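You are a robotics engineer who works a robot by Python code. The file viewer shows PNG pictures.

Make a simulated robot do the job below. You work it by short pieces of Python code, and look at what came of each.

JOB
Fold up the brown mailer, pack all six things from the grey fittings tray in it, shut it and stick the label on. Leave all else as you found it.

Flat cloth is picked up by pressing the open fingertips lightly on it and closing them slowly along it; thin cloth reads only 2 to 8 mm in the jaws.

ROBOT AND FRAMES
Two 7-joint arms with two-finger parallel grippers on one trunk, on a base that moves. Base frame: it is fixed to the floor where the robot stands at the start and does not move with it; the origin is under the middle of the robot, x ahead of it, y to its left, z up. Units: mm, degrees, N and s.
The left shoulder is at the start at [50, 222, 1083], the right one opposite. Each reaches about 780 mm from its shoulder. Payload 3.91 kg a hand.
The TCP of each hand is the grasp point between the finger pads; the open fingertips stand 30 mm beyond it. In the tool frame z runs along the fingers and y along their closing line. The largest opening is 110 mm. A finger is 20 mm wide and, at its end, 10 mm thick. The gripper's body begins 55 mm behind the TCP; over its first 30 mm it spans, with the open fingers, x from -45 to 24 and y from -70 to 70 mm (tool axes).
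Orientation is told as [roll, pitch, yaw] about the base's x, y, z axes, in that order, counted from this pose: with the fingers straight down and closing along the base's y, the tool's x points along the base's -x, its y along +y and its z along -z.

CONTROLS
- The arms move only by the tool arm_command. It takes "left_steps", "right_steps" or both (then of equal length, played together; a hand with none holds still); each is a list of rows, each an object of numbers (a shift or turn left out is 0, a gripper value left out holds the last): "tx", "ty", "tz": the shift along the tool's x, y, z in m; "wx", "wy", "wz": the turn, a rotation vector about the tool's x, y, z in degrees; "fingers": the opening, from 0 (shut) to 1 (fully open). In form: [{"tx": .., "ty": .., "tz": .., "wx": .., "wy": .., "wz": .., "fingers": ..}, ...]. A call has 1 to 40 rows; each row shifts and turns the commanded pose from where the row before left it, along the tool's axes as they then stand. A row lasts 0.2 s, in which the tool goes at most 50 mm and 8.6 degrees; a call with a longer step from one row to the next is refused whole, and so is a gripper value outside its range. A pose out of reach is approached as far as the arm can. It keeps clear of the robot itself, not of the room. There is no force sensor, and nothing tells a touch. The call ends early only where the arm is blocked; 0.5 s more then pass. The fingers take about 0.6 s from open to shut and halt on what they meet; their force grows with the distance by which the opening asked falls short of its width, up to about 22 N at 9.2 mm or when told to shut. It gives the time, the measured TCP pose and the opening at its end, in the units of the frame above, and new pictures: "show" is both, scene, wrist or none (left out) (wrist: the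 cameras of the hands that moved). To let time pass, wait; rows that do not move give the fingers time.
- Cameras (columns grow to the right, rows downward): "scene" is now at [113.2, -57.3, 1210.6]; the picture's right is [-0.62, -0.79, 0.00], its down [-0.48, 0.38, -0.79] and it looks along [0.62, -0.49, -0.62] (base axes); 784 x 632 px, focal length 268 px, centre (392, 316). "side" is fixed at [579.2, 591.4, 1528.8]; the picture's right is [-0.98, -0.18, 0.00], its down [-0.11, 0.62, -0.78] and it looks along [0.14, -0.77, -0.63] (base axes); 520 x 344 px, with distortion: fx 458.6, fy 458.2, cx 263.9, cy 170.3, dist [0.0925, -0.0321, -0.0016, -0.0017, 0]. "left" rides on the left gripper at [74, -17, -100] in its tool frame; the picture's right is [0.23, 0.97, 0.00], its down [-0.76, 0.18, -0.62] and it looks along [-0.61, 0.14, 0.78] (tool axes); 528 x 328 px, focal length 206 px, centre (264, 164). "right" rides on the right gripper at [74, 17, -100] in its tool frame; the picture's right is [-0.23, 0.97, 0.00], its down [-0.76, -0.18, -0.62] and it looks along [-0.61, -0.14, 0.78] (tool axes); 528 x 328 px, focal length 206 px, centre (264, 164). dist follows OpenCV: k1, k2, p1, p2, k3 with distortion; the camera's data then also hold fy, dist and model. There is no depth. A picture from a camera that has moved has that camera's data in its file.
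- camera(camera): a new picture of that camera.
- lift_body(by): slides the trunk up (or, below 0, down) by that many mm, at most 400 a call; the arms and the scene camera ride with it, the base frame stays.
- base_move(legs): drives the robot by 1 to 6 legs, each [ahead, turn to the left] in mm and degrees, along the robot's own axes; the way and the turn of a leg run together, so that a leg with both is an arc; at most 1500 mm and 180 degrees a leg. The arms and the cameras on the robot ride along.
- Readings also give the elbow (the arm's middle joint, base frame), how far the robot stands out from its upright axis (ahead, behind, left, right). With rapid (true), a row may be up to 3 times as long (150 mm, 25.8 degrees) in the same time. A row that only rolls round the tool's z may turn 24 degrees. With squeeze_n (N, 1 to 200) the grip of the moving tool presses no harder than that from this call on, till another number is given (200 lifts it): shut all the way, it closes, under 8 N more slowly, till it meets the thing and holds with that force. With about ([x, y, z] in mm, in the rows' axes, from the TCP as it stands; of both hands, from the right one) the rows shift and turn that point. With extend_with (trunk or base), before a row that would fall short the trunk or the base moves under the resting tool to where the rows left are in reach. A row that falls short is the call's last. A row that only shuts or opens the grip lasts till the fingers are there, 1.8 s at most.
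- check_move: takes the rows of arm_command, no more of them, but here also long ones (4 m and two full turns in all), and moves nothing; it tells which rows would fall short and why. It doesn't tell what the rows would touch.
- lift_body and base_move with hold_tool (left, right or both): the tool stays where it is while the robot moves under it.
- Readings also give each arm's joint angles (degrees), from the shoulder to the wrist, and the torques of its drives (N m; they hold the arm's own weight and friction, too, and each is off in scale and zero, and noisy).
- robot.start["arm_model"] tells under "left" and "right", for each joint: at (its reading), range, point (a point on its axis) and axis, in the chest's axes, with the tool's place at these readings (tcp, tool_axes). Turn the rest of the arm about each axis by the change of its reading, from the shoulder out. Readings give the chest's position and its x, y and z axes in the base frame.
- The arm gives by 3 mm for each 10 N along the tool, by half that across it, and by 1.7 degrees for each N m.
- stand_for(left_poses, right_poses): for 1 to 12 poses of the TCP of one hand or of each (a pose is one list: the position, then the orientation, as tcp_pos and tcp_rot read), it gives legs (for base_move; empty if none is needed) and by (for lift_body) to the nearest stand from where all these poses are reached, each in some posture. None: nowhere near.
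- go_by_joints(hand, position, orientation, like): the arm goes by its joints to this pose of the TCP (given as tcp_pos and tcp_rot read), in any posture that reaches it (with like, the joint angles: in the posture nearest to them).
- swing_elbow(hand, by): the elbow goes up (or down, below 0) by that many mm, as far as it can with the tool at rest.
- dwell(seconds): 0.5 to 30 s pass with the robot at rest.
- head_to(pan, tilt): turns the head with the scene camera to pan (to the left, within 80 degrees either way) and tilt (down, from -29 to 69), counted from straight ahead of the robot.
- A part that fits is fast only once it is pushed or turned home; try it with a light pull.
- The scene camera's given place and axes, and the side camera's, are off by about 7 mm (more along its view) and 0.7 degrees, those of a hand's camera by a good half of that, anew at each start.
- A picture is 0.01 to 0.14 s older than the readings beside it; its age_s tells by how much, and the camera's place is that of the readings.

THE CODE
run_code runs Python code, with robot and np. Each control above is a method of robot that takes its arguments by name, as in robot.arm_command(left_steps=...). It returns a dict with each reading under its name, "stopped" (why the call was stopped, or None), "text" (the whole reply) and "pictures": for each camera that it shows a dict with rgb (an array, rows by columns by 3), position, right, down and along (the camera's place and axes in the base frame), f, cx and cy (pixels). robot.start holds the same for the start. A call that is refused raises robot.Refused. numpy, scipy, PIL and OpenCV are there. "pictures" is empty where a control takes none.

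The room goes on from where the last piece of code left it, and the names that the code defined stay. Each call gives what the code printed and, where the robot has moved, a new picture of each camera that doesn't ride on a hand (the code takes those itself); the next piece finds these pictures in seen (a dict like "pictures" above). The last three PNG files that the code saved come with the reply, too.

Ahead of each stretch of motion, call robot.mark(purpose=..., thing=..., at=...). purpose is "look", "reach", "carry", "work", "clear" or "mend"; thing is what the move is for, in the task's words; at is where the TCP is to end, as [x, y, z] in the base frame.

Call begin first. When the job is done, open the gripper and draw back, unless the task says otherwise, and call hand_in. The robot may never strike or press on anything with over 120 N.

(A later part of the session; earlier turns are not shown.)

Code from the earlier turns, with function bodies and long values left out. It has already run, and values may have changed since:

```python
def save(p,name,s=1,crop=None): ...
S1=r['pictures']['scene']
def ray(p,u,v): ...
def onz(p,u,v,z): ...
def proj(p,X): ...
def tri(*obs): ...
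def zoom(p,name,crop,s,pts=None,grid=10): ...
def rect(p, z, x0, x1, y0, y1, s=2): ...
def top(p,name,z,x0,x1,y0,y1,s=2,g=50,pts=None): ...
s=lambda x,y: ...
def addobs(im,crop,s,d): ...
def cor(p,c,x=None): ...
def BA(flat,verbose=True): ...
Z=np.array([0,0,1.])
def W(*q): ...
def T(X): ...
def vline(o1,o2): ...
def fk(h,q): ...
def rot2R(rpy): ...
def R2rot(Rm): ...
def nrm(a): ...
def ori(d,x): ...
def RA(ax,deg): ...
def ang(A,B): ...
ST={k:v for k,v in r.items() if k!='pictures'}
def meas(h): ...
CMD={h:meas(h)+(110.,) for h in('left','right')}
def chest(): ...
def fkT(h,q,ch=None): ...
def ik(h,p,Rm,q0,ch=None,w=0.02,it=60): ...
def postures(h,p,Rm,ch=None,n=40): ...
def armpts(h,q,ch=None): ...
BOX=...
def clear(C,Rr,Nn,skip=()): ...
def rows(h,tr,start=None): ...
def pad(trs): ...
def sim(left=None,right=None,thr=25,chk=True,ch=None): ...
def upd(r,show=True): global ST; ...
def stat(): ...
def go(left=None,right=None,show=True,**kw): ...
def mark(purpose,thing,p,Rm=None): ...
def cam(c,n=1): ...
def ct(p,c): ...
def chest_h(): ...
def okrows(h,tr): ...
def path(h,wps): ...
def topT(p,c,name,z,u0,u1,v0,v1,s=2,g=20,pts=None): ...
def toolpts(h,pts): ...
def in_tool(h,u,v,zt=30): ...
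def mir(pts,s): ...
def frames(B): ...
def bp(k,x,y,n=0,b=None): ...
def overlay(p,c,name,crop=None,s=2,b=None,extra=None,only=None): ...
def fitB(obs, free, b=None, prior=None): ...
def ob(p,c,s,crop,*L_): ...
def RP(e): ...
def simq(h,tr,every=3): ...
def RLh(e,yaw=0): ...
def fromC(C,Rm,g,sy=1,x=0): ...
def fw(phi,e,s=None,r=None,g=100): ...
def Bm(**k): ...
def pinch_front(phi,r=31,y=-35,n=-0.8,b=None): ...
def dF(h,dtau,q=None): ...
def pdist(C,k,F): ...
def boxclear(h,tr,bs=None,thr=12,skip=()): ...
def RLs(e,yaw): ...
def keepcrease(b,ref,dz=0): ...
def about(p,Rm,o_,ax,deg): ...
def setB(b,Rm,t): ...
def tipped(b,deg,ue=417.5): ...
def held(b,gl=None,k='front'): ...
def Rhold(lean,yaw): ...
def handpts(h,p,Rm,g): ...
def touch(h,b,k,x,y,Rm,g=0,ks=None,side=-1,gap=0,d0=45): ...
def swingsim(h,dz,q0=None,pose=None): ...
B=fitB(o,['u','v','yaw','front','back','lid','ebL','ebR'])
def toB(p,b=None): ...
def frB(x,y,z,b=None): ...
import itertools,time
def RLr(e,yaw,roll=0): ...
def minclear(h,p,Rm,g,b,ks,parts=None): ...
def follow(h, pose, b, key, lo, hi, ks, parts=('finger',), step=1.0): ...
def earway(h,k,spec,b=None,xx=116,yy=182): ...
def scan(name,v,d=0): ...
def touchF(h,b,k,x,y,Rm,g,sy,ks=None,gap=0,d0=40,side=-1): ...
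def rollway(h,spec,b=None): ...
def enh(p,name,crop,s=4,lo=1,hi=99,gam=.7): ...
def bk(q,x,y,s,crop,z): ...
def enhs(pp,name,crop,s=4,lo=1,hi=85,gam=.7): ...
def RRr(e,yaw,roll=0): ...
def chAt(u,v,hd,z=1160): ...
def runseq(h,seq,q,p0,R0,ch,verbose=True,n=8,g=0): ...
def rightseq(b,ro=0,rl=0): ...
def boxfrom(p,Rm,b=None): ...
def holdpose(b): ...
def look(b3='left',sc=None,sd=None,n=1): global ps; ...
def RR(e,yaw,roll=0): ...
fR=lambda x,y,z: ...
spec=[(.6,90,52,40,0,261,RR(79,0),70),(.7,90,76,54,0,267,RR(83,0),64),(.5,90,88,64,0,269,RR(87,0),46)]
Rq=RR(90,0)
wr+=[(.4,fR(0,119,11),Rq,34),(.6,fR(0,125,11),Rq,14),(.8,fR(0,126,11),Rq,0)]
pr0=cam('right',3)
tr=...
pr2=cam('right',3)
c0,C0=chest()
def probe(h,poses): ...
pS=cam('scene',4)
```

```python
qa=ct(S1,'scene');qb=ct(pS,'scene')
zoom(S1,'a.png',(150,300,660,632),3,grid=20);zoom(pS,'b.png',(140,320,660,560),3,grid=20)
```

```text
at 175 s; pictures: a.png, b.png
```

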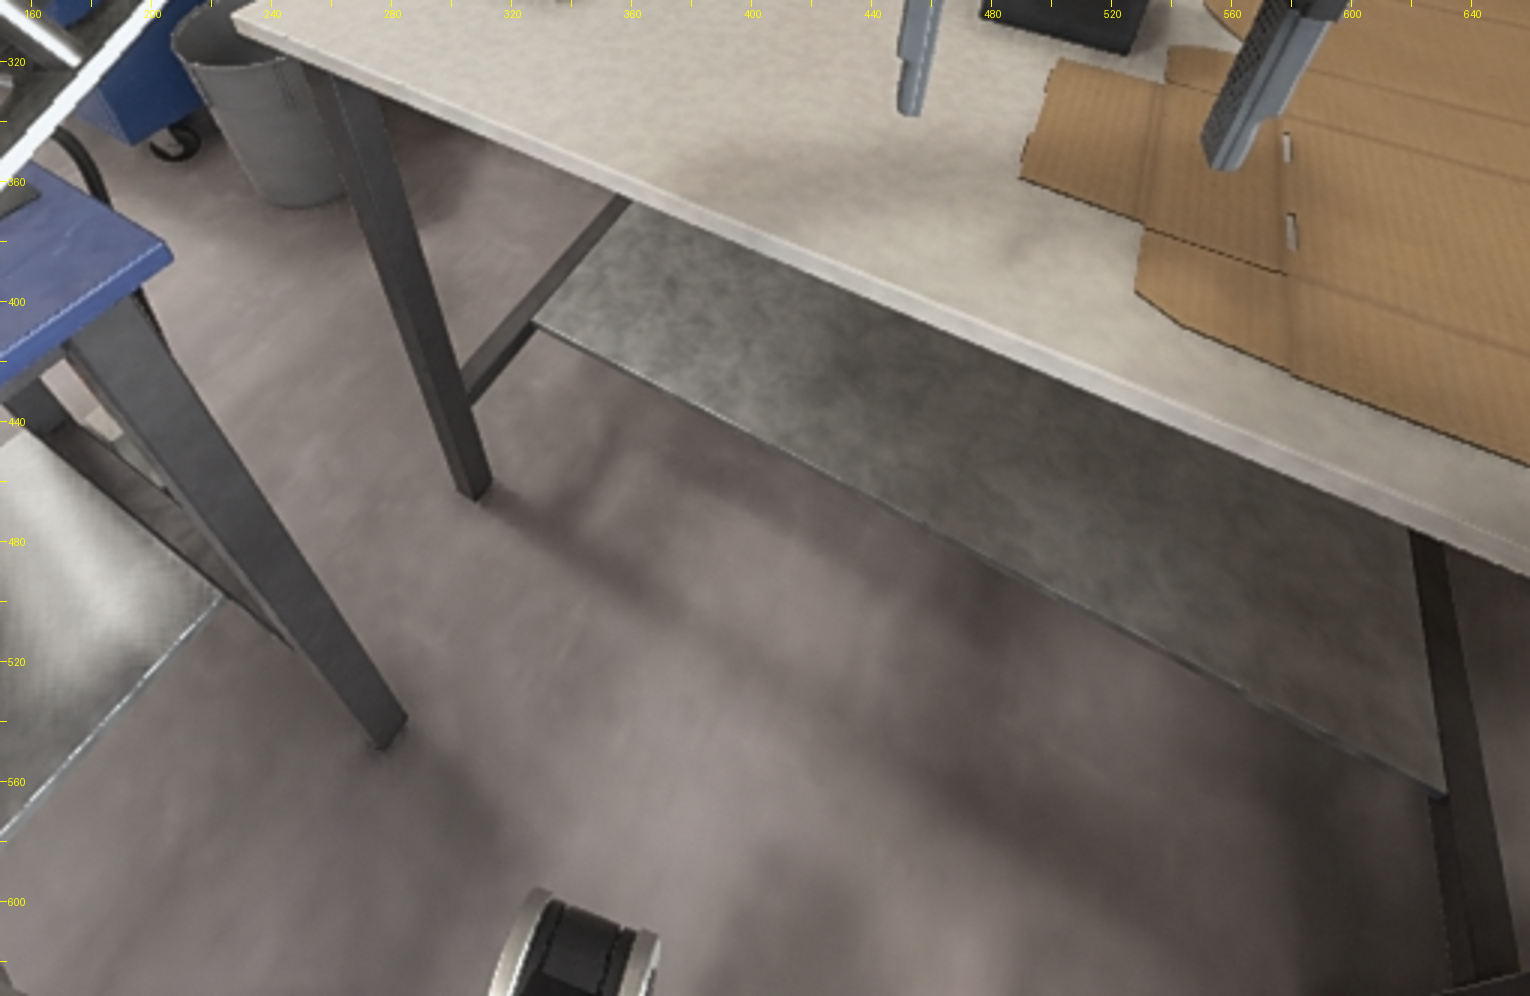

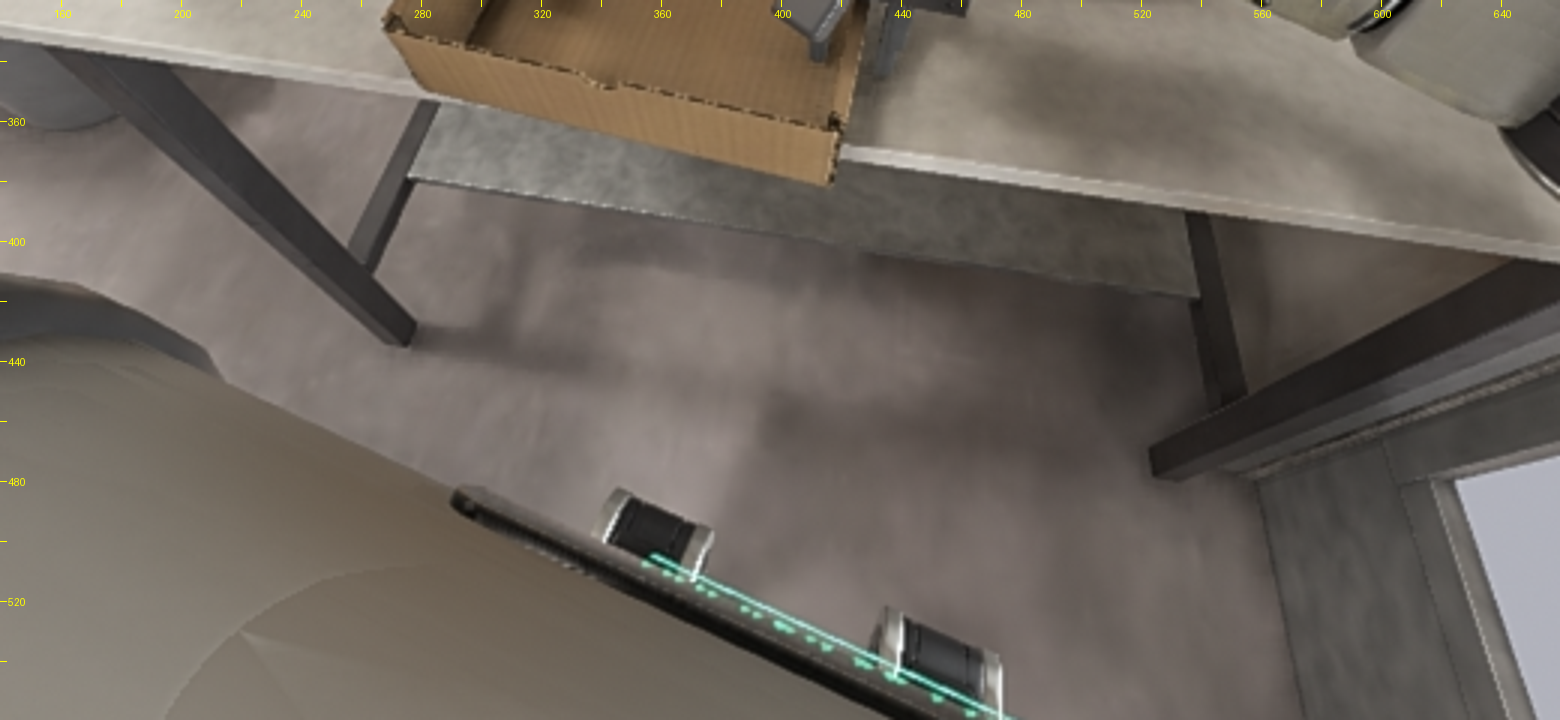

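```python
print('shelf',tri((qa,327,407),(qb,275.5,378.5)),tri((qa,631,564),(qb,538,418.5)),'leg',onz(qa,308,466,0),onz(qb,274,435,0),'blue leg',onz(qa,278,549,0))
B.update(back=87,front=84,yaw=-5.4,u=483.8,v=169.3)
def lidpose(h,b,x,y,d,diag,g=0,roll=0):
    # hand at the lid's side edge: pointing inward (diag degrees toward the hinge), camera toward the tuck
    sg=1 if h=='left' else -1;Rl,tl_=frames(b)['lid'];a=np.radians(diag)
    return tl_+Rl@np.array([x,sg*y,d]),Rl@ori([-np.sin(a),-sg*np.cos(a),0],[1,0,0])@RA(Z,roll)
def best(h,seq,ch,n=10):
    # try several starting postures, keep the one with the best joint margin along the sequence
    out=[]
    for m,q,e in postures(h,seq[0][1],seq[0][2],ch,n=n):
        w_,qs=runseq(h,seq,q,seq[0][1],seq[0][2],ch,False,n=4)
        if w_[1]<2 and w_[2]>15:out.append((w_[0],np.array(qs).round(0)))
    return sorted(out,key=lambda a:-a[0])
t0=time.time()
for Q,bx in[((130,110,8),(545,235,8)),((170,115,10),(560,240,10))]:
    ch=chAt(*Q,1200);b=Bm(u=bx[0],v=bx[1],yaw=bx[2]);print(Q,bx)
    for h in('left','right'):
        seq=[('behind',*lidpose(h,b,262,168,-14,25)),('f90',*lidpose(h,b,262,122,20,25)),('pinch',*lidpose(h,b,275,80,2,25))]+[('t%d'%t,*lidpose(h,{**b,'lid':t},275,80,2,25)) for t in(30,55,76)]
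        o=best(h,seq,ch)
        for m,qs in o[:3]:print(' ',h,m,qs[0],qs[2],qs[-1])
print(time.time()-t0)
```

```text
shelf (array([634.29, 644.4 , 183.16]), [0.5, 0.5]) (array([ 623.46, -465.18,  213.28]), [2.6, 2.6]) leg [448.91 627.55   0.  ] [447.67 630.56   0.  ] blue leg [183.65 523.71   0.  ]
(130, 110, 8) (545, 235, 8)
  left 19 [ 58.  42. -38.  55. 120. -96. 100.] [ 54.  41. -39.  73. 118. -83. 113.] [ -9.  45.  -6. 113. 120. -47.  26.]
  left 13 [ 54.  36. -22.  55. -73. 102. -77.] [ 49.  33. -23.  73. -74.  92. -63.] [ -10.   29.    6.  113.  -75.   63. -146.]
  left 1 [ 52.  25.   2.  55. -96. 114. -76.] [  45.   14.    5.   73. -100.  112.  -62.] [  -2.   -0.   25.  113.  -96.   93. -144.]
  right 24 [ 84.  44. -94.  71. -25.  63. -85.] [ 86.  37. -96.  79. -27.  50. -76.] [  23.   51.  -57.  118.  -62.   10. -147.]
  right 24 [ 50.  26. -24.  71. -79.  89. -64.] [ 49.  20. -29.  79. -84.  82. -53.] [   0.   30.  -24.  118.  -93.   38. -132.]
  right 16 [ 47.  17.  -9.  71. -93.  99. -63.] [ 45.  10. -14.  79. -98.  93. -54.] [  -5.   14.  -11.  118. -100.   54. -135.]
(170, 115, 10) (560, 240, 10)
  left 24 [ 53.  46. -37.  66. 122. -91. 104.] [ 51.  44. -39.  82. 119. -80. 116.] [-14.  46.  -6. 117. 120. -44.  25.]
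  left 16 [ 48.  39. -20.  66. -70.  99. -72.] [ 44.  35. -22.  82. -73.  89. -60.] [ -14.   29.    6.  117.  -76.   60. -146.]
  left 1 [ 46.  25.   5.  66. -93. 114. -70.] [ 41.  13.   6.  82. -99. 112. -58.] [  -6.   -3.   25.  117.  -96.   94. -144.]
  right 20 [ 83.  49. -94.  78. -26.  61. -84.] [ 86.  42. -96.  86. -29.  48. -75.] [  16.   53.  -52.  122.  -63.   11. -148.]
  right 20 [ 45.  30. -23.  78. -77.  89. -61.] [ 46.  23. -28.  86. -83.  81. -51.] [  -5.   32.  -21.  122.  -91.   37. -134.]
  right 13 [ 42.  18.  -5.  78. -93. 102. -60.] [ 41.  10. -11.  86. -98.  96. -51.] [ -11.   13.   -7.  122. -100.   58. -136.]
5.447334051132202
at 175 s; pictures: none, as the robot has not moved
```

```python
GP=toB(CMD['left'][0]);print(GP,toB(meas('left')[0]))
gy=np.degrees(np.arctan2(-CMD['left'][1][1,0],-CMD['left'][1][0,0]))-B['yaw'];print(gy)
BP=Bm(u=555,v=230,yaw=6)
pR,RRq,_=CMD['right']
tr=path('right',[(.8,pR+[0,0,85],RRq,30),(.9,np.array([425,-90,985.]),RRr(78,5),30),(1.1,np.array([345,-215,1000.]),RRr(60,8),30)])
hp=holdpose(BP)
tl=path('left',[(.8,None,None,0),(1.4,*hp,0),(.2,None,None,0),(.5,None,None,34),(.8,hp[0]+[0,0,85],hp[1],40),(1.3,np.array([440,465,1015.]),RLr(90,8),70)])
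tt=pad({'left':tl,'right':tr});bs=[boxfrom(p,Rm) if i<12 else BP for i,(p,Rm,g) in enumerate(tt['left'])]
boxclear('right',tt['right'][3:],bs[3:],thr=25);boxclear('left',tt['left'][15:],BP,thr=25)
sim(tl,tr);simq('right',tr);simq('left',tl)
```

```text
[  0.35 126.52  11.  ] [  1.5  125.41  13.9 ]
-0.09999999999999964
right vs box {}
left vs box {('efL', 'finger'): (17.0, 0), ('ebL', 'finger'): (16.7, 0), ('outL', 'finger'): (16.6, 0), ('topL', 'finger'): (13.6, 0), ('inL', 'finger'): (13.6, 0)}
n 25 near {('left', 'table', 'finger'): (np.float64(14.0), 0)} hands (np.float64(111.8), 'body', 'body', 0)
left q [ 111.  100.  -93.  115.   94. -108.   35.] elbow [ 186.  570. 1146.] max step 35 2.4
right q [  53.   78.  -43.  125.  -67.   83. -138.] elbow [  83. -459. 1124.] max step 44 4.2
every row is in reach
0 [473.  44. 881.] [  73.    3.  -81.   86. -108.   97. -106.] elb [ 352. -217. 1073.] 0.0
3 [473.  44. 950.] [  79.    3.  -75.   87. -102.  103. -104.] elb [ 361. -214. 1107.] 0.0
6 [445. -38. 977.] [  77.   22.  -67.  106.  -96.  103. -106.] elb [ 324. -309. 1100.] 0.0
9 [ 401. -133.  991.] [  68.   48.  -55.  120.  -86.   97. -117.] elb [ 229. -406. 1090.] 0.0
12 [ 352. -206.  999.] [  55.   74.  -43.  125.  -70.   85. -135.] elb [ 101. -456. 1115.] 0.0
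13 [ 345. -215. 1000.] [  53.   78.  -43.  125.  -67.   83. -138.] elb [  83. -459. 1124.] 0.0
0 [496. 295. 864.] [  91.   70. -106.  115.   84.  -76.   52.] elb [ 328.  519. 1155.] 0.0
3 [496. 295. 864.] [  91.   70. -106.  115.   84.  -76.   52.] elb [ 328.  519. 1155.] 0.0
6 [514. 319. 864.] [  91.   72. -106.  111.   85.  -76.   50.] elb [ 322.  522. 1155.] 0.0
9 [540. 353. 864.] [  91.   72. -106.  103.   87.  -76.   47.] elb [ 319.  525. 1155.] 0.0
12 [542. 356. 864.] [  91.   72. -106.  102.   87.  -76.   47.] elb [ 319.  525. 1155.] 0.0
15 [542. 356. 886.] [  94.   73. -104.  103.   89.  -79.   47.] elb [ 316.  527. 1160.] 0.0
18 [541. 358. 956.] [ 101.   74. -100.  104.   93.  -90.   47.] elb [ 309.  530. 1174.] 0.0
21 [489. 413. 996.] [ 107.   88.  -96.  111.   95. -100.   42.] elb [ 245.  559. 1165.] 0.0
24 [ 440.  465. 1015.] [ 111.  100.  -93.  115.   94. -108.   35.] elb [ 186.  570. 1146.] 0.0
at 175 s; pictures: scene, side
```

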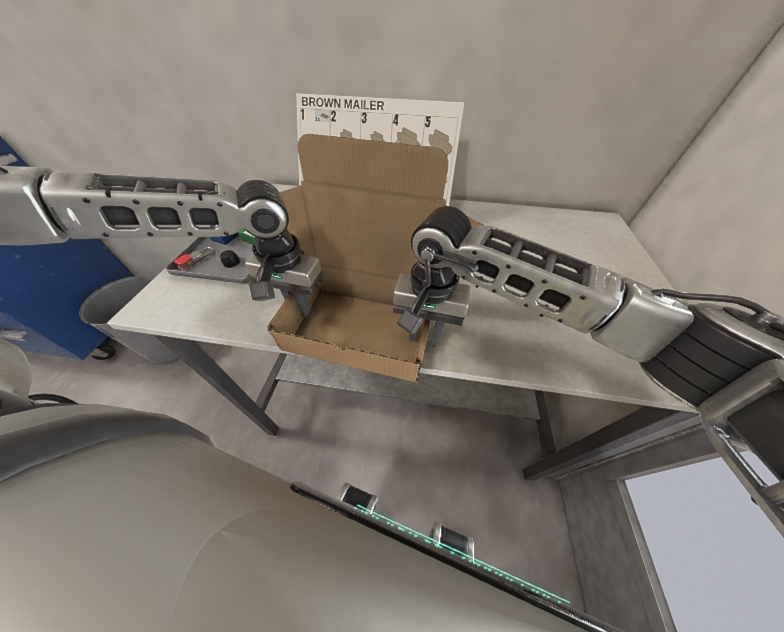

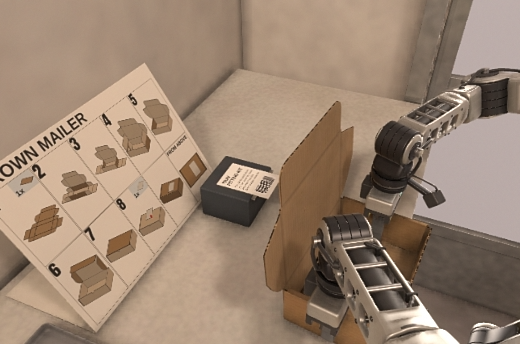

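```python
hp=(hp[0]+[0,0,2],hp[1])
tl=path('left',[(.8,CMD['left'][0]+[0,0,2],None,0),(1.4,*hp,0),(.2,None,None,0),(.5,None,None,34),(.8,hp[0]+[0,0,85],hp[1],40),(1.3,np.array([465,462,1010.]),Rhold(14,8),70)])
tt=pad({'left':tl,'right':tr})
mark('carry','brown mailer',*hp);r=go(tt['left'][:12],tt['right'][:12],show=False)
mark('clear','brown mailer',tl);r=go(tt['left'][12:],tt['right'][12:])
B.update(BP)
r=robot.head_to(pan=62,tilt=42);upd(r,False)
pS=cam('scene',3);pl=cam('left',3);save(pS,'a.png',2);save(pl,'c.png',2.5)
overlay(cam('side',2),'side','b.png',(150,64,500,344),4)
```

```text
left tip [ 465.5  462.8 1011. ] off [0.5 0.8 1. ] rot [-0.1  0.1  0.1] g 69.9 q [106. 105. -89. 122.  87. -95.  35.] elb [ 162.  571. 1141.] tq [4.05, -3.36, 5.09, -0.36, -0.06, 0.22, 0.02]
right tip [ 345.7 -214.6 1000.4] off [0.7 0.4 0.4] rot [-0.5 -0.2 -0.1] g 30.2 q [  65.   80.  -55.  125.  -66.   80. -138.] elb [  81. -460. 1135.] tq [5.92, 2.7, 4.53, 0.03, 0.38, -0.34, 0.02]
t 180.8 chest [  66.   65. 1157.]
at 182 s; pictures: scene, side, a.png, c.png, b.png
```

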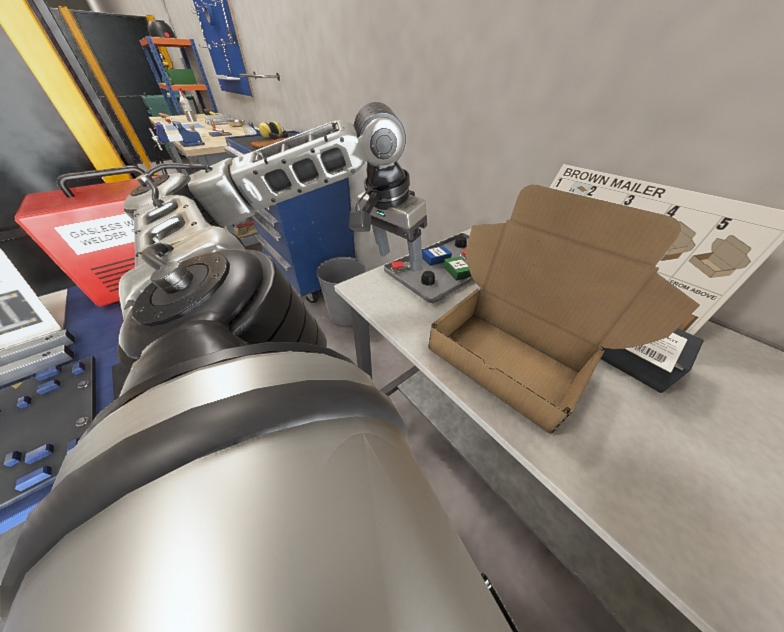

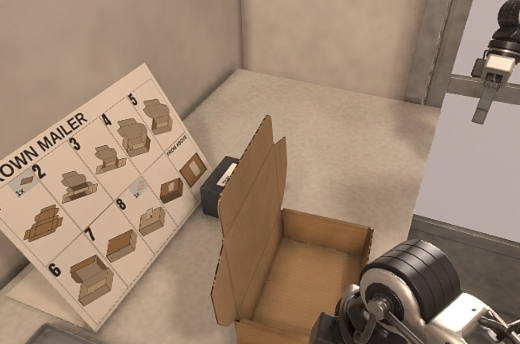

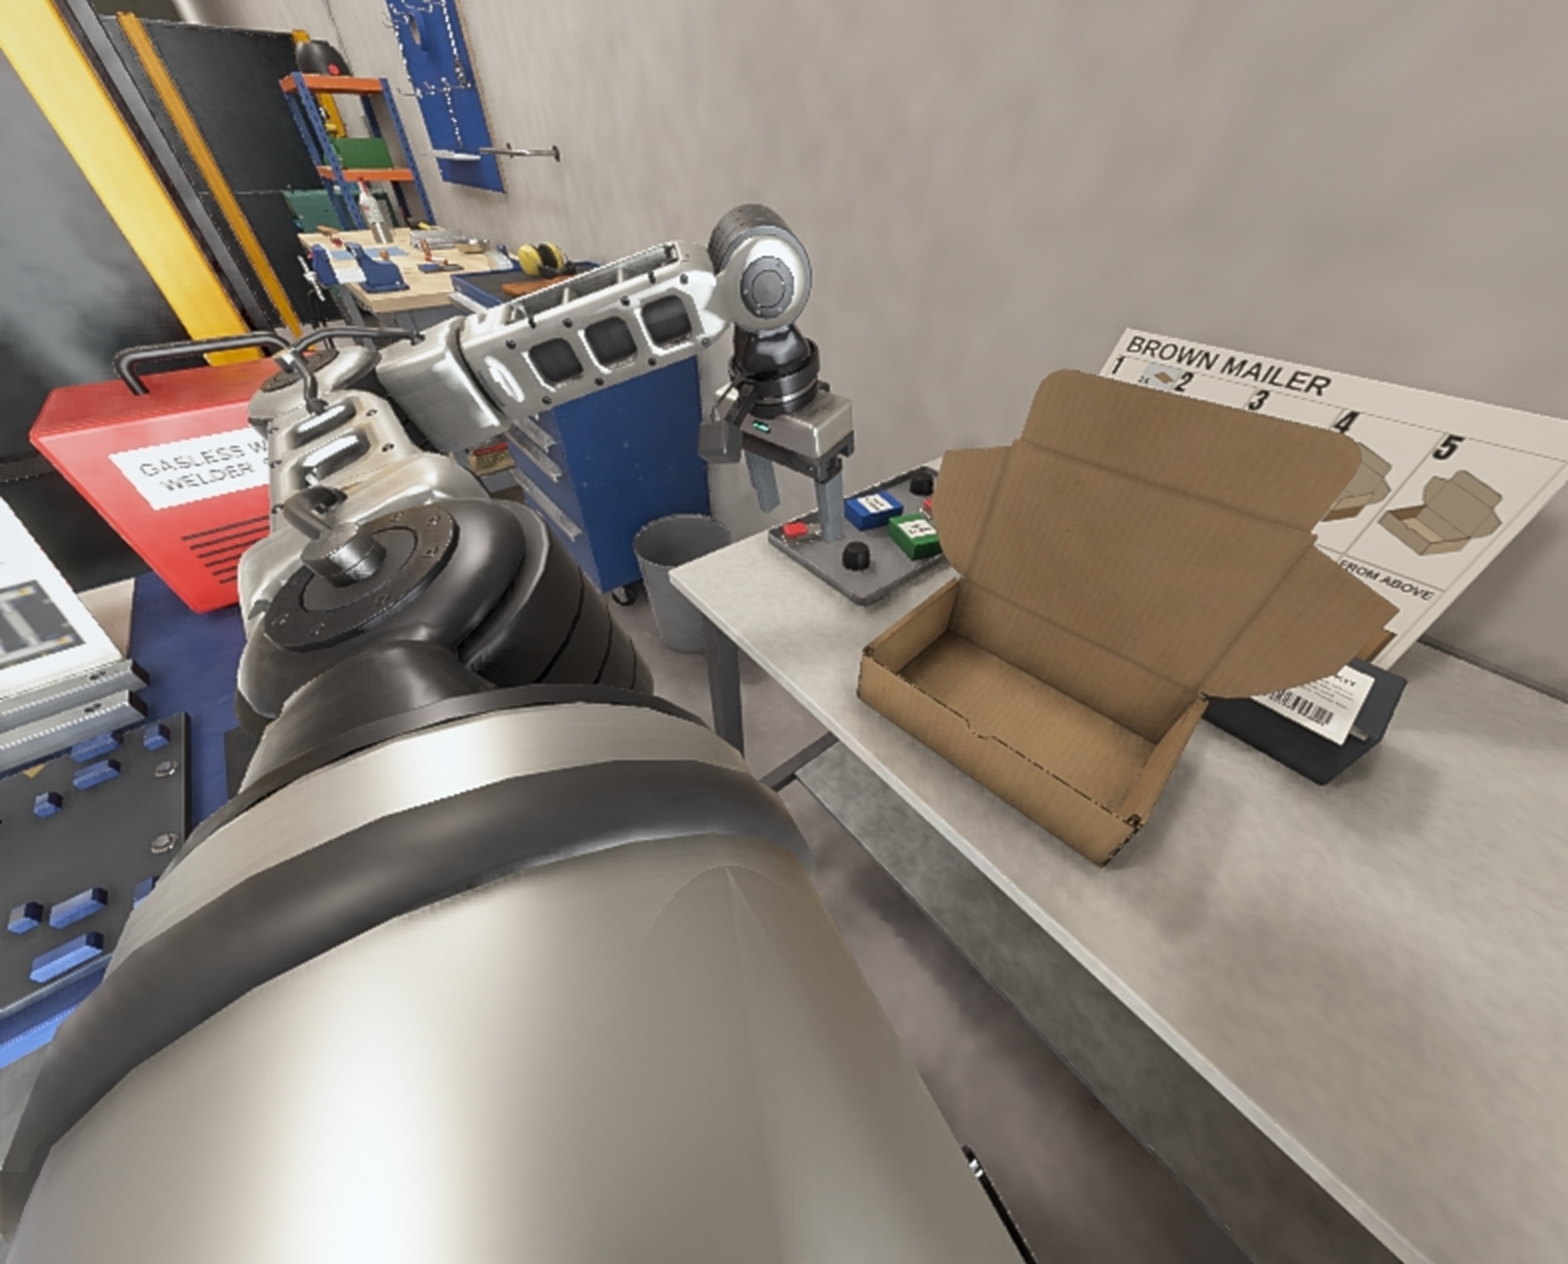

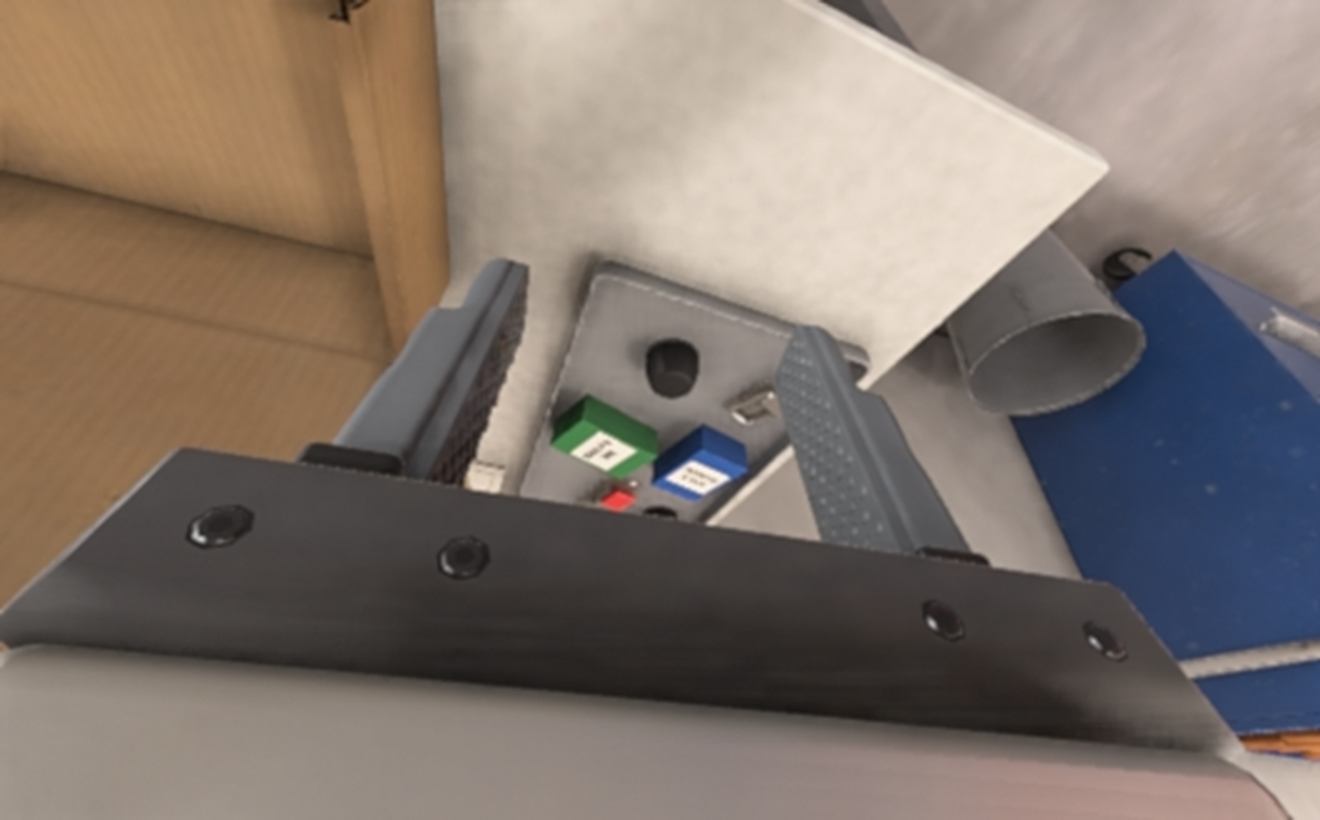

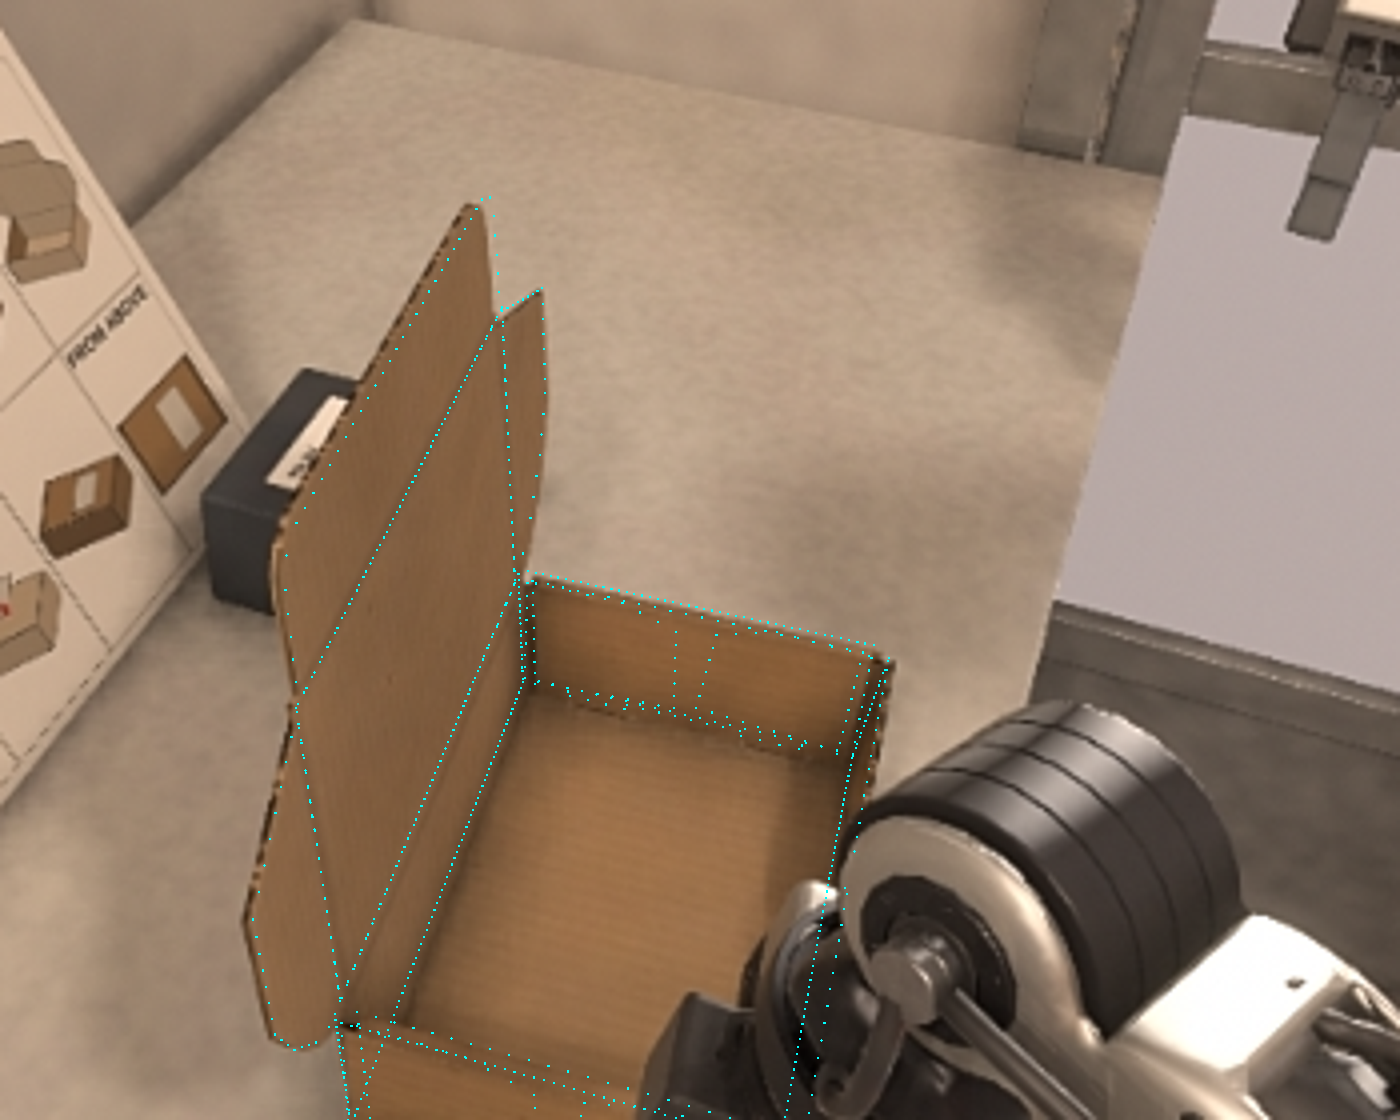

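```python
S62=pS;q=ct(pS,'scene');print('cam',q['position'].round(0))
print('blue corner',onz(ct(S1,'scene'),206,381,850),[onz(ct(S1,'scene'),206,381,z).round(0) for z in(750,800,900)])
for z in (780,850):
    print(z,{n:onz(q,x/2,y/2,z).round(0) for n,(x,y) in dict(weld_bl=(197,612),weld_b2=(240,603),card_br=(122,660),prof=(145,715),plate=(188,714),paper=(132,580)).items()})
wb=onz(q,98.5,306,820)
for n,(x,y) in dict(top_l=(32,436),top_m=(250,400),handle=(200,345),cardtop=(0,490)).items():
    o,d=ray(q,x/2,y/2);t=(wb[1]-o[1])/d[1];print(n,(o+t*d).round(0))
```

```text
cam [ 156.  114. 1289.]
blue corner [239.16 482.93 850.  ] [array([273., 600., 750.]), array([256., 541., 800.]), array([222., 424., 900.])]
780 {'weld_bl': array([-122., 1095.,  780.]), 'weld_b2': array([ -73., 1082.,  780.]), 'card_br': array([-198., 1033.,  780.]), 'prof': array([-171.,  896.,  780.]), 'plate': array([-132.,  866.,  780.]), 'paper': array([-197., 1251.,  780.])}
850 {'weld_bl': array([-83., 960., 850.]), 'weld_b2': array([-41., 949., 850.]), 'card_br': array([-149.,  907.,  850.]), 'prof': array([-126.,  788.,  850.]), 'plate': array([-93., 763., 850.]), 'paper': array([-149., 1095.,  850.])}
top_l [ -97. 1018. 1056.]
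top_m [  81. 1018. 1054.]
handle [  70. 1018. 1115.]
cardtop [-149. 1018. 1012.]
at 182 s; pictures: none, as the robot has not moved
```

```python
L0=cam('left',6);S62=cam('scene',6)
zoom(L0,'a.png',(200,95,360,215),9,grid=10);zoom(S62,'b.png',(380,225,490,310),13,grid=10);zoom(S1,'c.png',(275,235,400,305),11,grid=10)
```

```text
at 182 s; pictures: a.png, b.png, c.png
```

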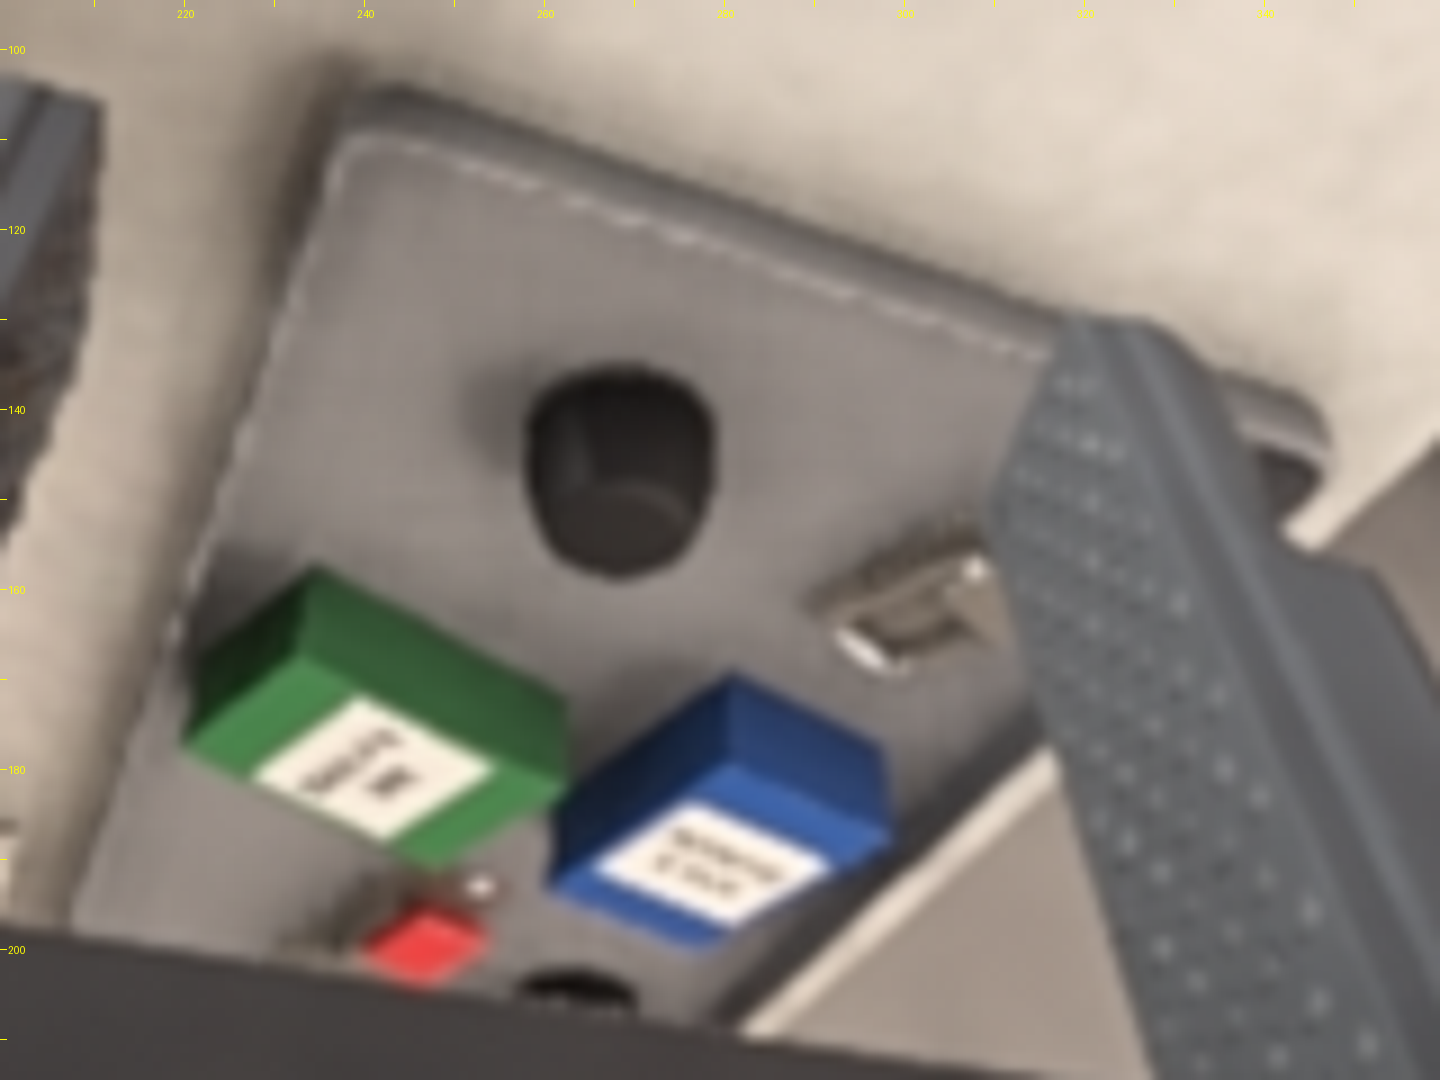

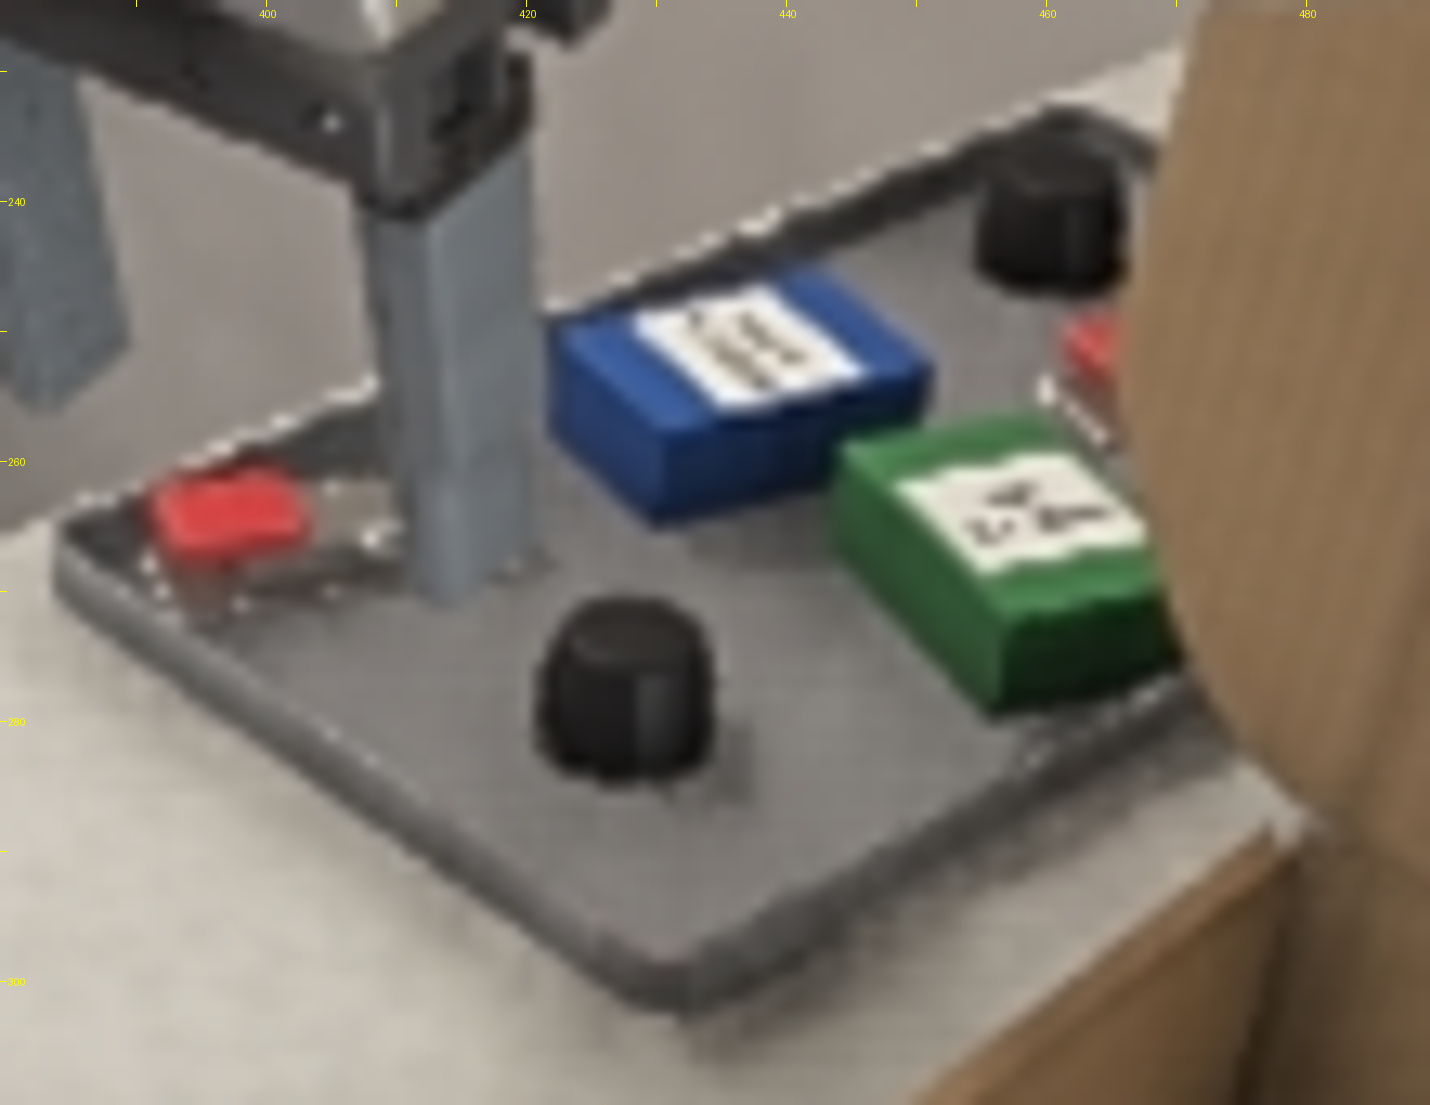

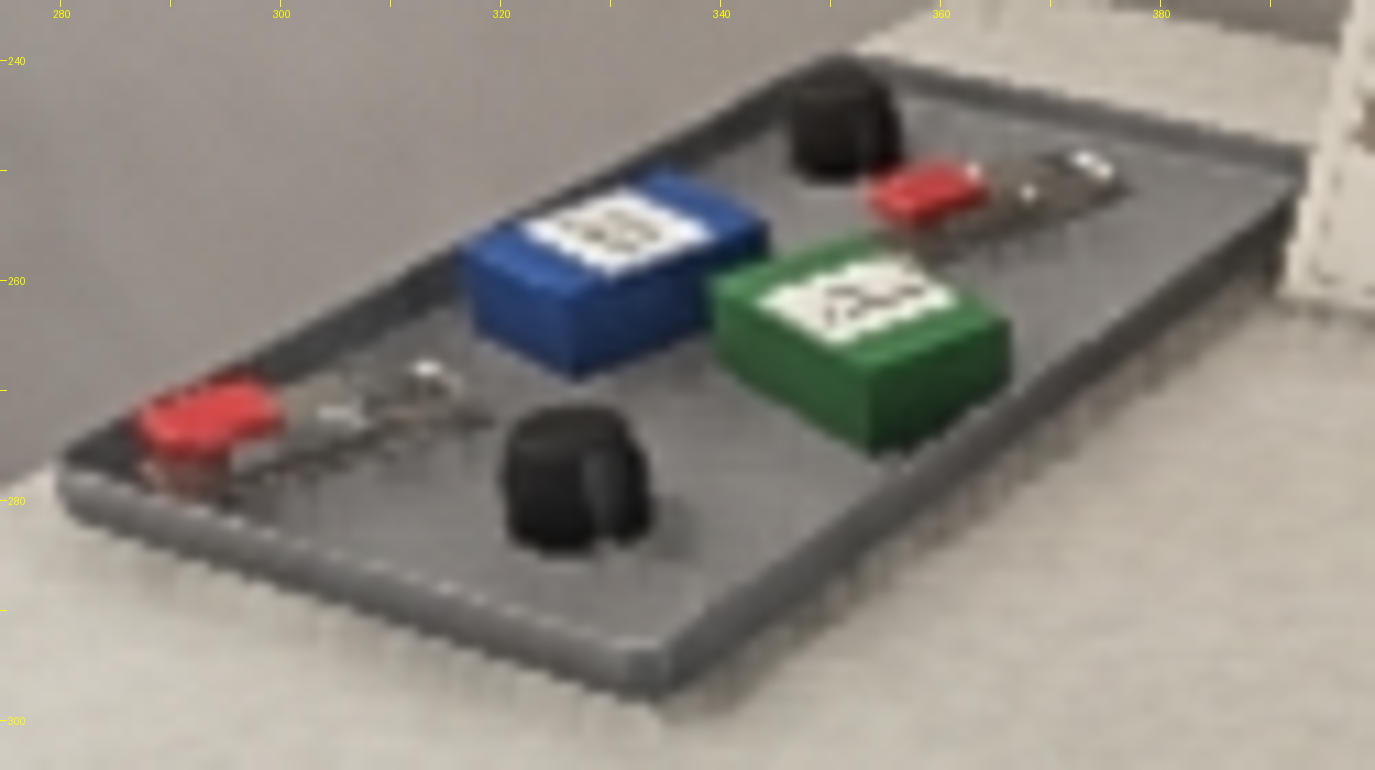

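```python
qL=ct(L0,'left');qS=ct(S62,'scene');q1=ct(S1,'scene')
VW={'L':(qL,9,(200,95)),'S':(qS,13,(380,225)),'1':(q1,11,(275,235))}
def px(v,x,y):
    q,s,c=VW[v];return q,c[0]+x/s-.5,c[1]+y/s-.5
def tr3(**o):
    X,e=tri(*[px(k[-1],*p) for k,p in o.items()]);return X.round(1),e
for nm,o in [('g bot nr',dict(L=(318,567),S=(995,717),v1=(875,455))),('g top nr',dict(L=(300,658),S=(1000,618),v1=(872,370))),('g top nl',dict(L=(567,785),S=(835,440),v1=(708,282))),('g top fl',dict(L=(435,868),S=(1040,412),v1=(858,237))),('g top fr',dict(L=(183,742),v1=(1010,322))),
 ('b bot nr',dict(L=(735,673),S=(660,527),v1=(577,380))),('b top nr',dict(L=(728,765),S=(662,430),v1=(572,295))),('b top nl',dict(L=(890,838),S=(550,325),v1=(460,247))),('b top fl',dict(L=(700,952),S=(815,265),v1=(668,172))),('b top fr',dict(L=(547,885),S=(932,365),v1=(768,222))),
 ('foot1 top',dict(L=(618,530),S=(628,632),v1=(575,432))),('foot2 top',dict(S=(1052,155),v1=(845,80))),('red2',dict(L=(425,948),v1=(925,185))),('red1',dict(S=(230,510),v1=(210,410))),('loop1',dict(L=(862,652),v1=(432,372))),('tray corner top',dict(L=(352,138),S=(668,965),v1=(645,650)))]:
    print(nm,*tr3(**o))
for nm,v,pts,z in[('green top','L',[(300,658),(567,785),(435,868),(183,742)],884),('blue top','L',[(728,765),(890,838),(700,952),(547,885)],884),('foot1 base L/R','L',[(525,440),(715,435)],853),('foot1 top L/R','L',[(545,530),(692,528)],880),('latch2','1',[(885,205),(925,185),(1095,165)],872),('latch1','1',[(160,425),(210,410),(432,372)],872),('foot2','1',[(845,80)],880),('foot2','S',[(1052,155)],880),('tray','1',[(58,462),(645,650),(845,52),(1315,160)],866)]:
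    print(nm,[onz(*px(v,*p),z).round(0) for p in pts])
```

```text
g bot nr [697.8 482.7 853.5] [0.5, 0.5, 0.3]
g top nr [695.6 482.3 879.9] [1.1, 2.3, 1.7]
g top nl [716.4 551.3 882. ] [0.4, 1.1, 0.9]
g top fl [768.  535.4 879.6] [0.8, 0.8, 0.1]
g top fr [741.3 465.9 879.3] [0.2, 0.2]
b bot nr [696.2 584.2 852.2] [0.2, 0.8, 0.6]
b top nr [693.5 581.7 880.1] [0.8, 1.8, 1.3]
b top nl [701.4 627.7 882.7] [0.9, 1.5, 1.3]
b top fl [775.3 611.5 881.8] [0.4, 1.3, 1.1]
b top fr [762.1 563.3 880.7] [0.5, 0.3, 0.2]
foot1 top [630.5 529.  878.5] [0.8, 1.8, 1.2]
foot2 top [886.6 627.1 871.3] [2.2, 2.2]
red2 [822.6 549.3 873.5] [0.0, 0.0]
red1 [595.3 620.  877.4] [0.5, 0.5]
loop1 [651.7 594.2 872.1] [1.3, 1.3]
tray corner top [569.3 456.9 866.3] [2.0, 1.5, 1.1]
green top [array([692., 481., 884.]), array([713., 550., 884.]), array([762., 534., 884.]), array([734., 465., 884.])]
blue top [array([689., 579., 884.]), array([701., 626., 884.]), array([772., 610., 884.]), array([758., 562., 884.])]
foot1 base L/R [array([641., 511., 853.]), array([624., 546., 853.])]
foot1 top L/R [array([636., 515., 880.]), array([623., 541., 880.])]
latch2 [array([806., 553., 872.]), array([826., 551., 872.]), array([866., 514., 872.])]
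latch1 [array([590., 634., 872.]), array([603., 629., 872.]), array([650., 593., 872.])]
foot2 [array([870., 612., 880.])]
foot2 [array([869., 617., 880.])]
tray [array([570., 651., 866.]), array([569., 458., 866.]), array([923., 651., 866.]), array([917., 463., 866.])]
at 182 s; pictures: none, as the robot has not moved
```

```python
BOX['welder']=([-130,900,850],[330,1200,1130]);BOX['card2']=([-500,780,850],[-110,1100,1100])
IT={'foot1':dict(c=(631,529),z=859,yaw=6,lean=8,w=36,spot=(3,74),pyaw=0),
    'latch1':dict(c=(618,612),z=857,yaw=-31,lean=0,w=24,spot=(-42,50),pyaw=-90),
    'blue':dict(c=(733,596),z=859,yaw=-14,lean=12,w=49,spot=(36,-62),pyaw=0),
    'green':dict(c=(730,508),z=859,yaw=-107.5,lean=12,w=50,spot=(36,8),pyaw=0),
    'latch2':dict(c=(838,538),z=857,yaw=-35,lean=12,w=24,spot=(-42,-52),pyaw=-90),
    'foot2':dict(c=(870,615),z=860,yaw=24,lean=24,w=36,spot=(52,74),pyaw=0)}
def itemseq(k):
    d=IT[k];Rp=Rhold(d['lean'],d['yaw']);pp=np.array([*d['c'],d['z']],float);Rq=Rhold(d['lean'],B['yaw']+d['pyaw']);pq=frB(*d['spot'],d['z']-853)
    return [(k+' over',pp+[0,0,60],Rp),(k+' pick',pp,Rp),(k+' via',np.array([560,500,950.]),Rhold(d['lean'],(d['yaw']+B['yaw']+d['pyaw'])/2)),(k+' above',pq+[-15,0,95],Rq),(k+' place',pq,Rq),(k+' out',np.array([530,440,950.]),Rq)]
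allseq=sum([itemseq(k) for k in IT],[])
for P in[(200,115,-8,1160),(210,125,-10,1160),(210,125,-10,1210),(215,100,-15,1190),(215,150,-3,1190)]:
    ch=chAt(*P);q=np.array(ST['left_joint angles']);p0,R0=fkT('left',q,ch)[:2]
    w_,qs=runseq('left',allseq,q,p0,R0,ch,False,n=5);qs=np.array(qs);print(P,w_,'min',qs.min(0).round(0),'max',qs.max(0).round(0))
```

```text
(200, 115, -8, 1160) [0, 37, 66, ('label', 'body')] min [  85.   35. -140.   28.   47.  -97. -105.] max [141. 123. -97. 144. 117. -49. 106.]
(210, 125, -10, 1160) [0, 63, 66, ('label', 'body')] min [  86.   35. -139.   43.   45.  -94. -101.] max [130. 125. -96. 144. 114. -46. 109.]
(210, 125, -10, 1210) [0, 54, 66, ('label', 'body')] min [  81.   33. -147.   36.   35.  -96. -105.] max [ 144.  137. -104.  144.  133.  -36.  120.]
(215, 100, -15, 1190) [0, 73, 66, ('label', 'body')] min [  54.   48. -116.   43.   33.  -90. -106.] max [ 98. 135. -81. 144. 109. -43. 109.]
(215, 150, -3, 1190) [0, 59, 66, ('label', 'body')] min [  84.   19. -147.   34.   44.  -87. -101.] max [ 144.  110. -101.  144.  127.  -40.  126.]
at 182 s; pictures: none, as the robot has not moved
```

```python
def swd(h,p,Rm,P):
    c,C=chAt(*P);sh=c+C@np.array([50,222 if h=='left' else -222,0]);return np.linalg.norm(p-220*Rm[:,2]-sh)
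for q4 in (15,25,35,130,137,144):
    q=np.array([90,30,-90,q4,90,-70,50.]);pp,RR_,pts,ax=fkT('left',q);print(q4,round(np.linalg.norm(pts[5]-pts[1])),round(np.linalg.norm(pp-220*RR_[:,2]-pts[5])))
Ps=[(200,115,-8,1160),(190,150,5,1160),(170,130,0,1130),(170,165,0,1160),(150,170,-5,1160)]
for nm,p,Rm in allseq:print(nm.ljust(14),[round(swd('left',p,Rm,P)) for P in Ps])
```

```text
15 586 0
25 580 0
35 570 0
130 284 0
137 252 0
144 219 0
foot1 over     [377, 409, 418, 406, 407]
foot1 pick     [385, 417, 422, 414, 414]
foot1 via      [301, 332, 344, 329, 329]
foot1 above    [226, 294, 292, 298, 299]
foot1 place    [255, 320, 309, 323, 324]
foot1 out      [245, 286, 295, 284, 285]
latch1 over    [442, 463, 475, 458, 459]
latch1 pick    [449, 470, 478, 465, 465]
latch1 via     [328, 362, 373, 358, 359]
latch1 above   [219, 291, 287, 295, 296]
latch1 place   [248, 316, 303, 320, 321]
latch1 out     [274, 316, 325, 315, 316]
blue over      [495, 523, 534, 518, 519]
blue pick      [502, 529, 536, 525, 526]
blue via       [292, 320, 333, 317, 317]
blue above     [303, 379, 369, 386, 386]
blue place     [327, 401, 384, 407, 408]
blue out       [231, 271, 280, 269, 270]
green over     [515, 553, 561, 550, 550]
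green pick     [522, 559, 563, 556, 557]
green via      [325, 349, 363, 345, 346]
green above    [265, 339, 332, 344, 345]
green place    [292, 363, 349, 368, 368]
green out      [231, 271, 280, 269, 270]
latch2 over    [572, 611, 618, 608, 608]
latch2 pick    [578, 616, 621, 613, 614]
latch2 via     [332, 356, 370, 352, 352]
latch2 above   [244, 319, 311, 325, 326]
latch2 place   [272, 344, 328, 350, 350]
latch2 out     [291, 324, 335, 321, 322]
foot2 over     [568, 604, 612, 601, 602]
foot2 pick     [575, 611, 616, 608, 609]
foot2 via      [244, 273, 283, 269, 270]
foot2 above    [216, 285, 281, 289, 289]
foot2 place    [252, 315, 303, 319, 319]
foot2 out      [191, 228, 236, 225, 226]
at 182 s; pictures: none, as the robot has not moved
```

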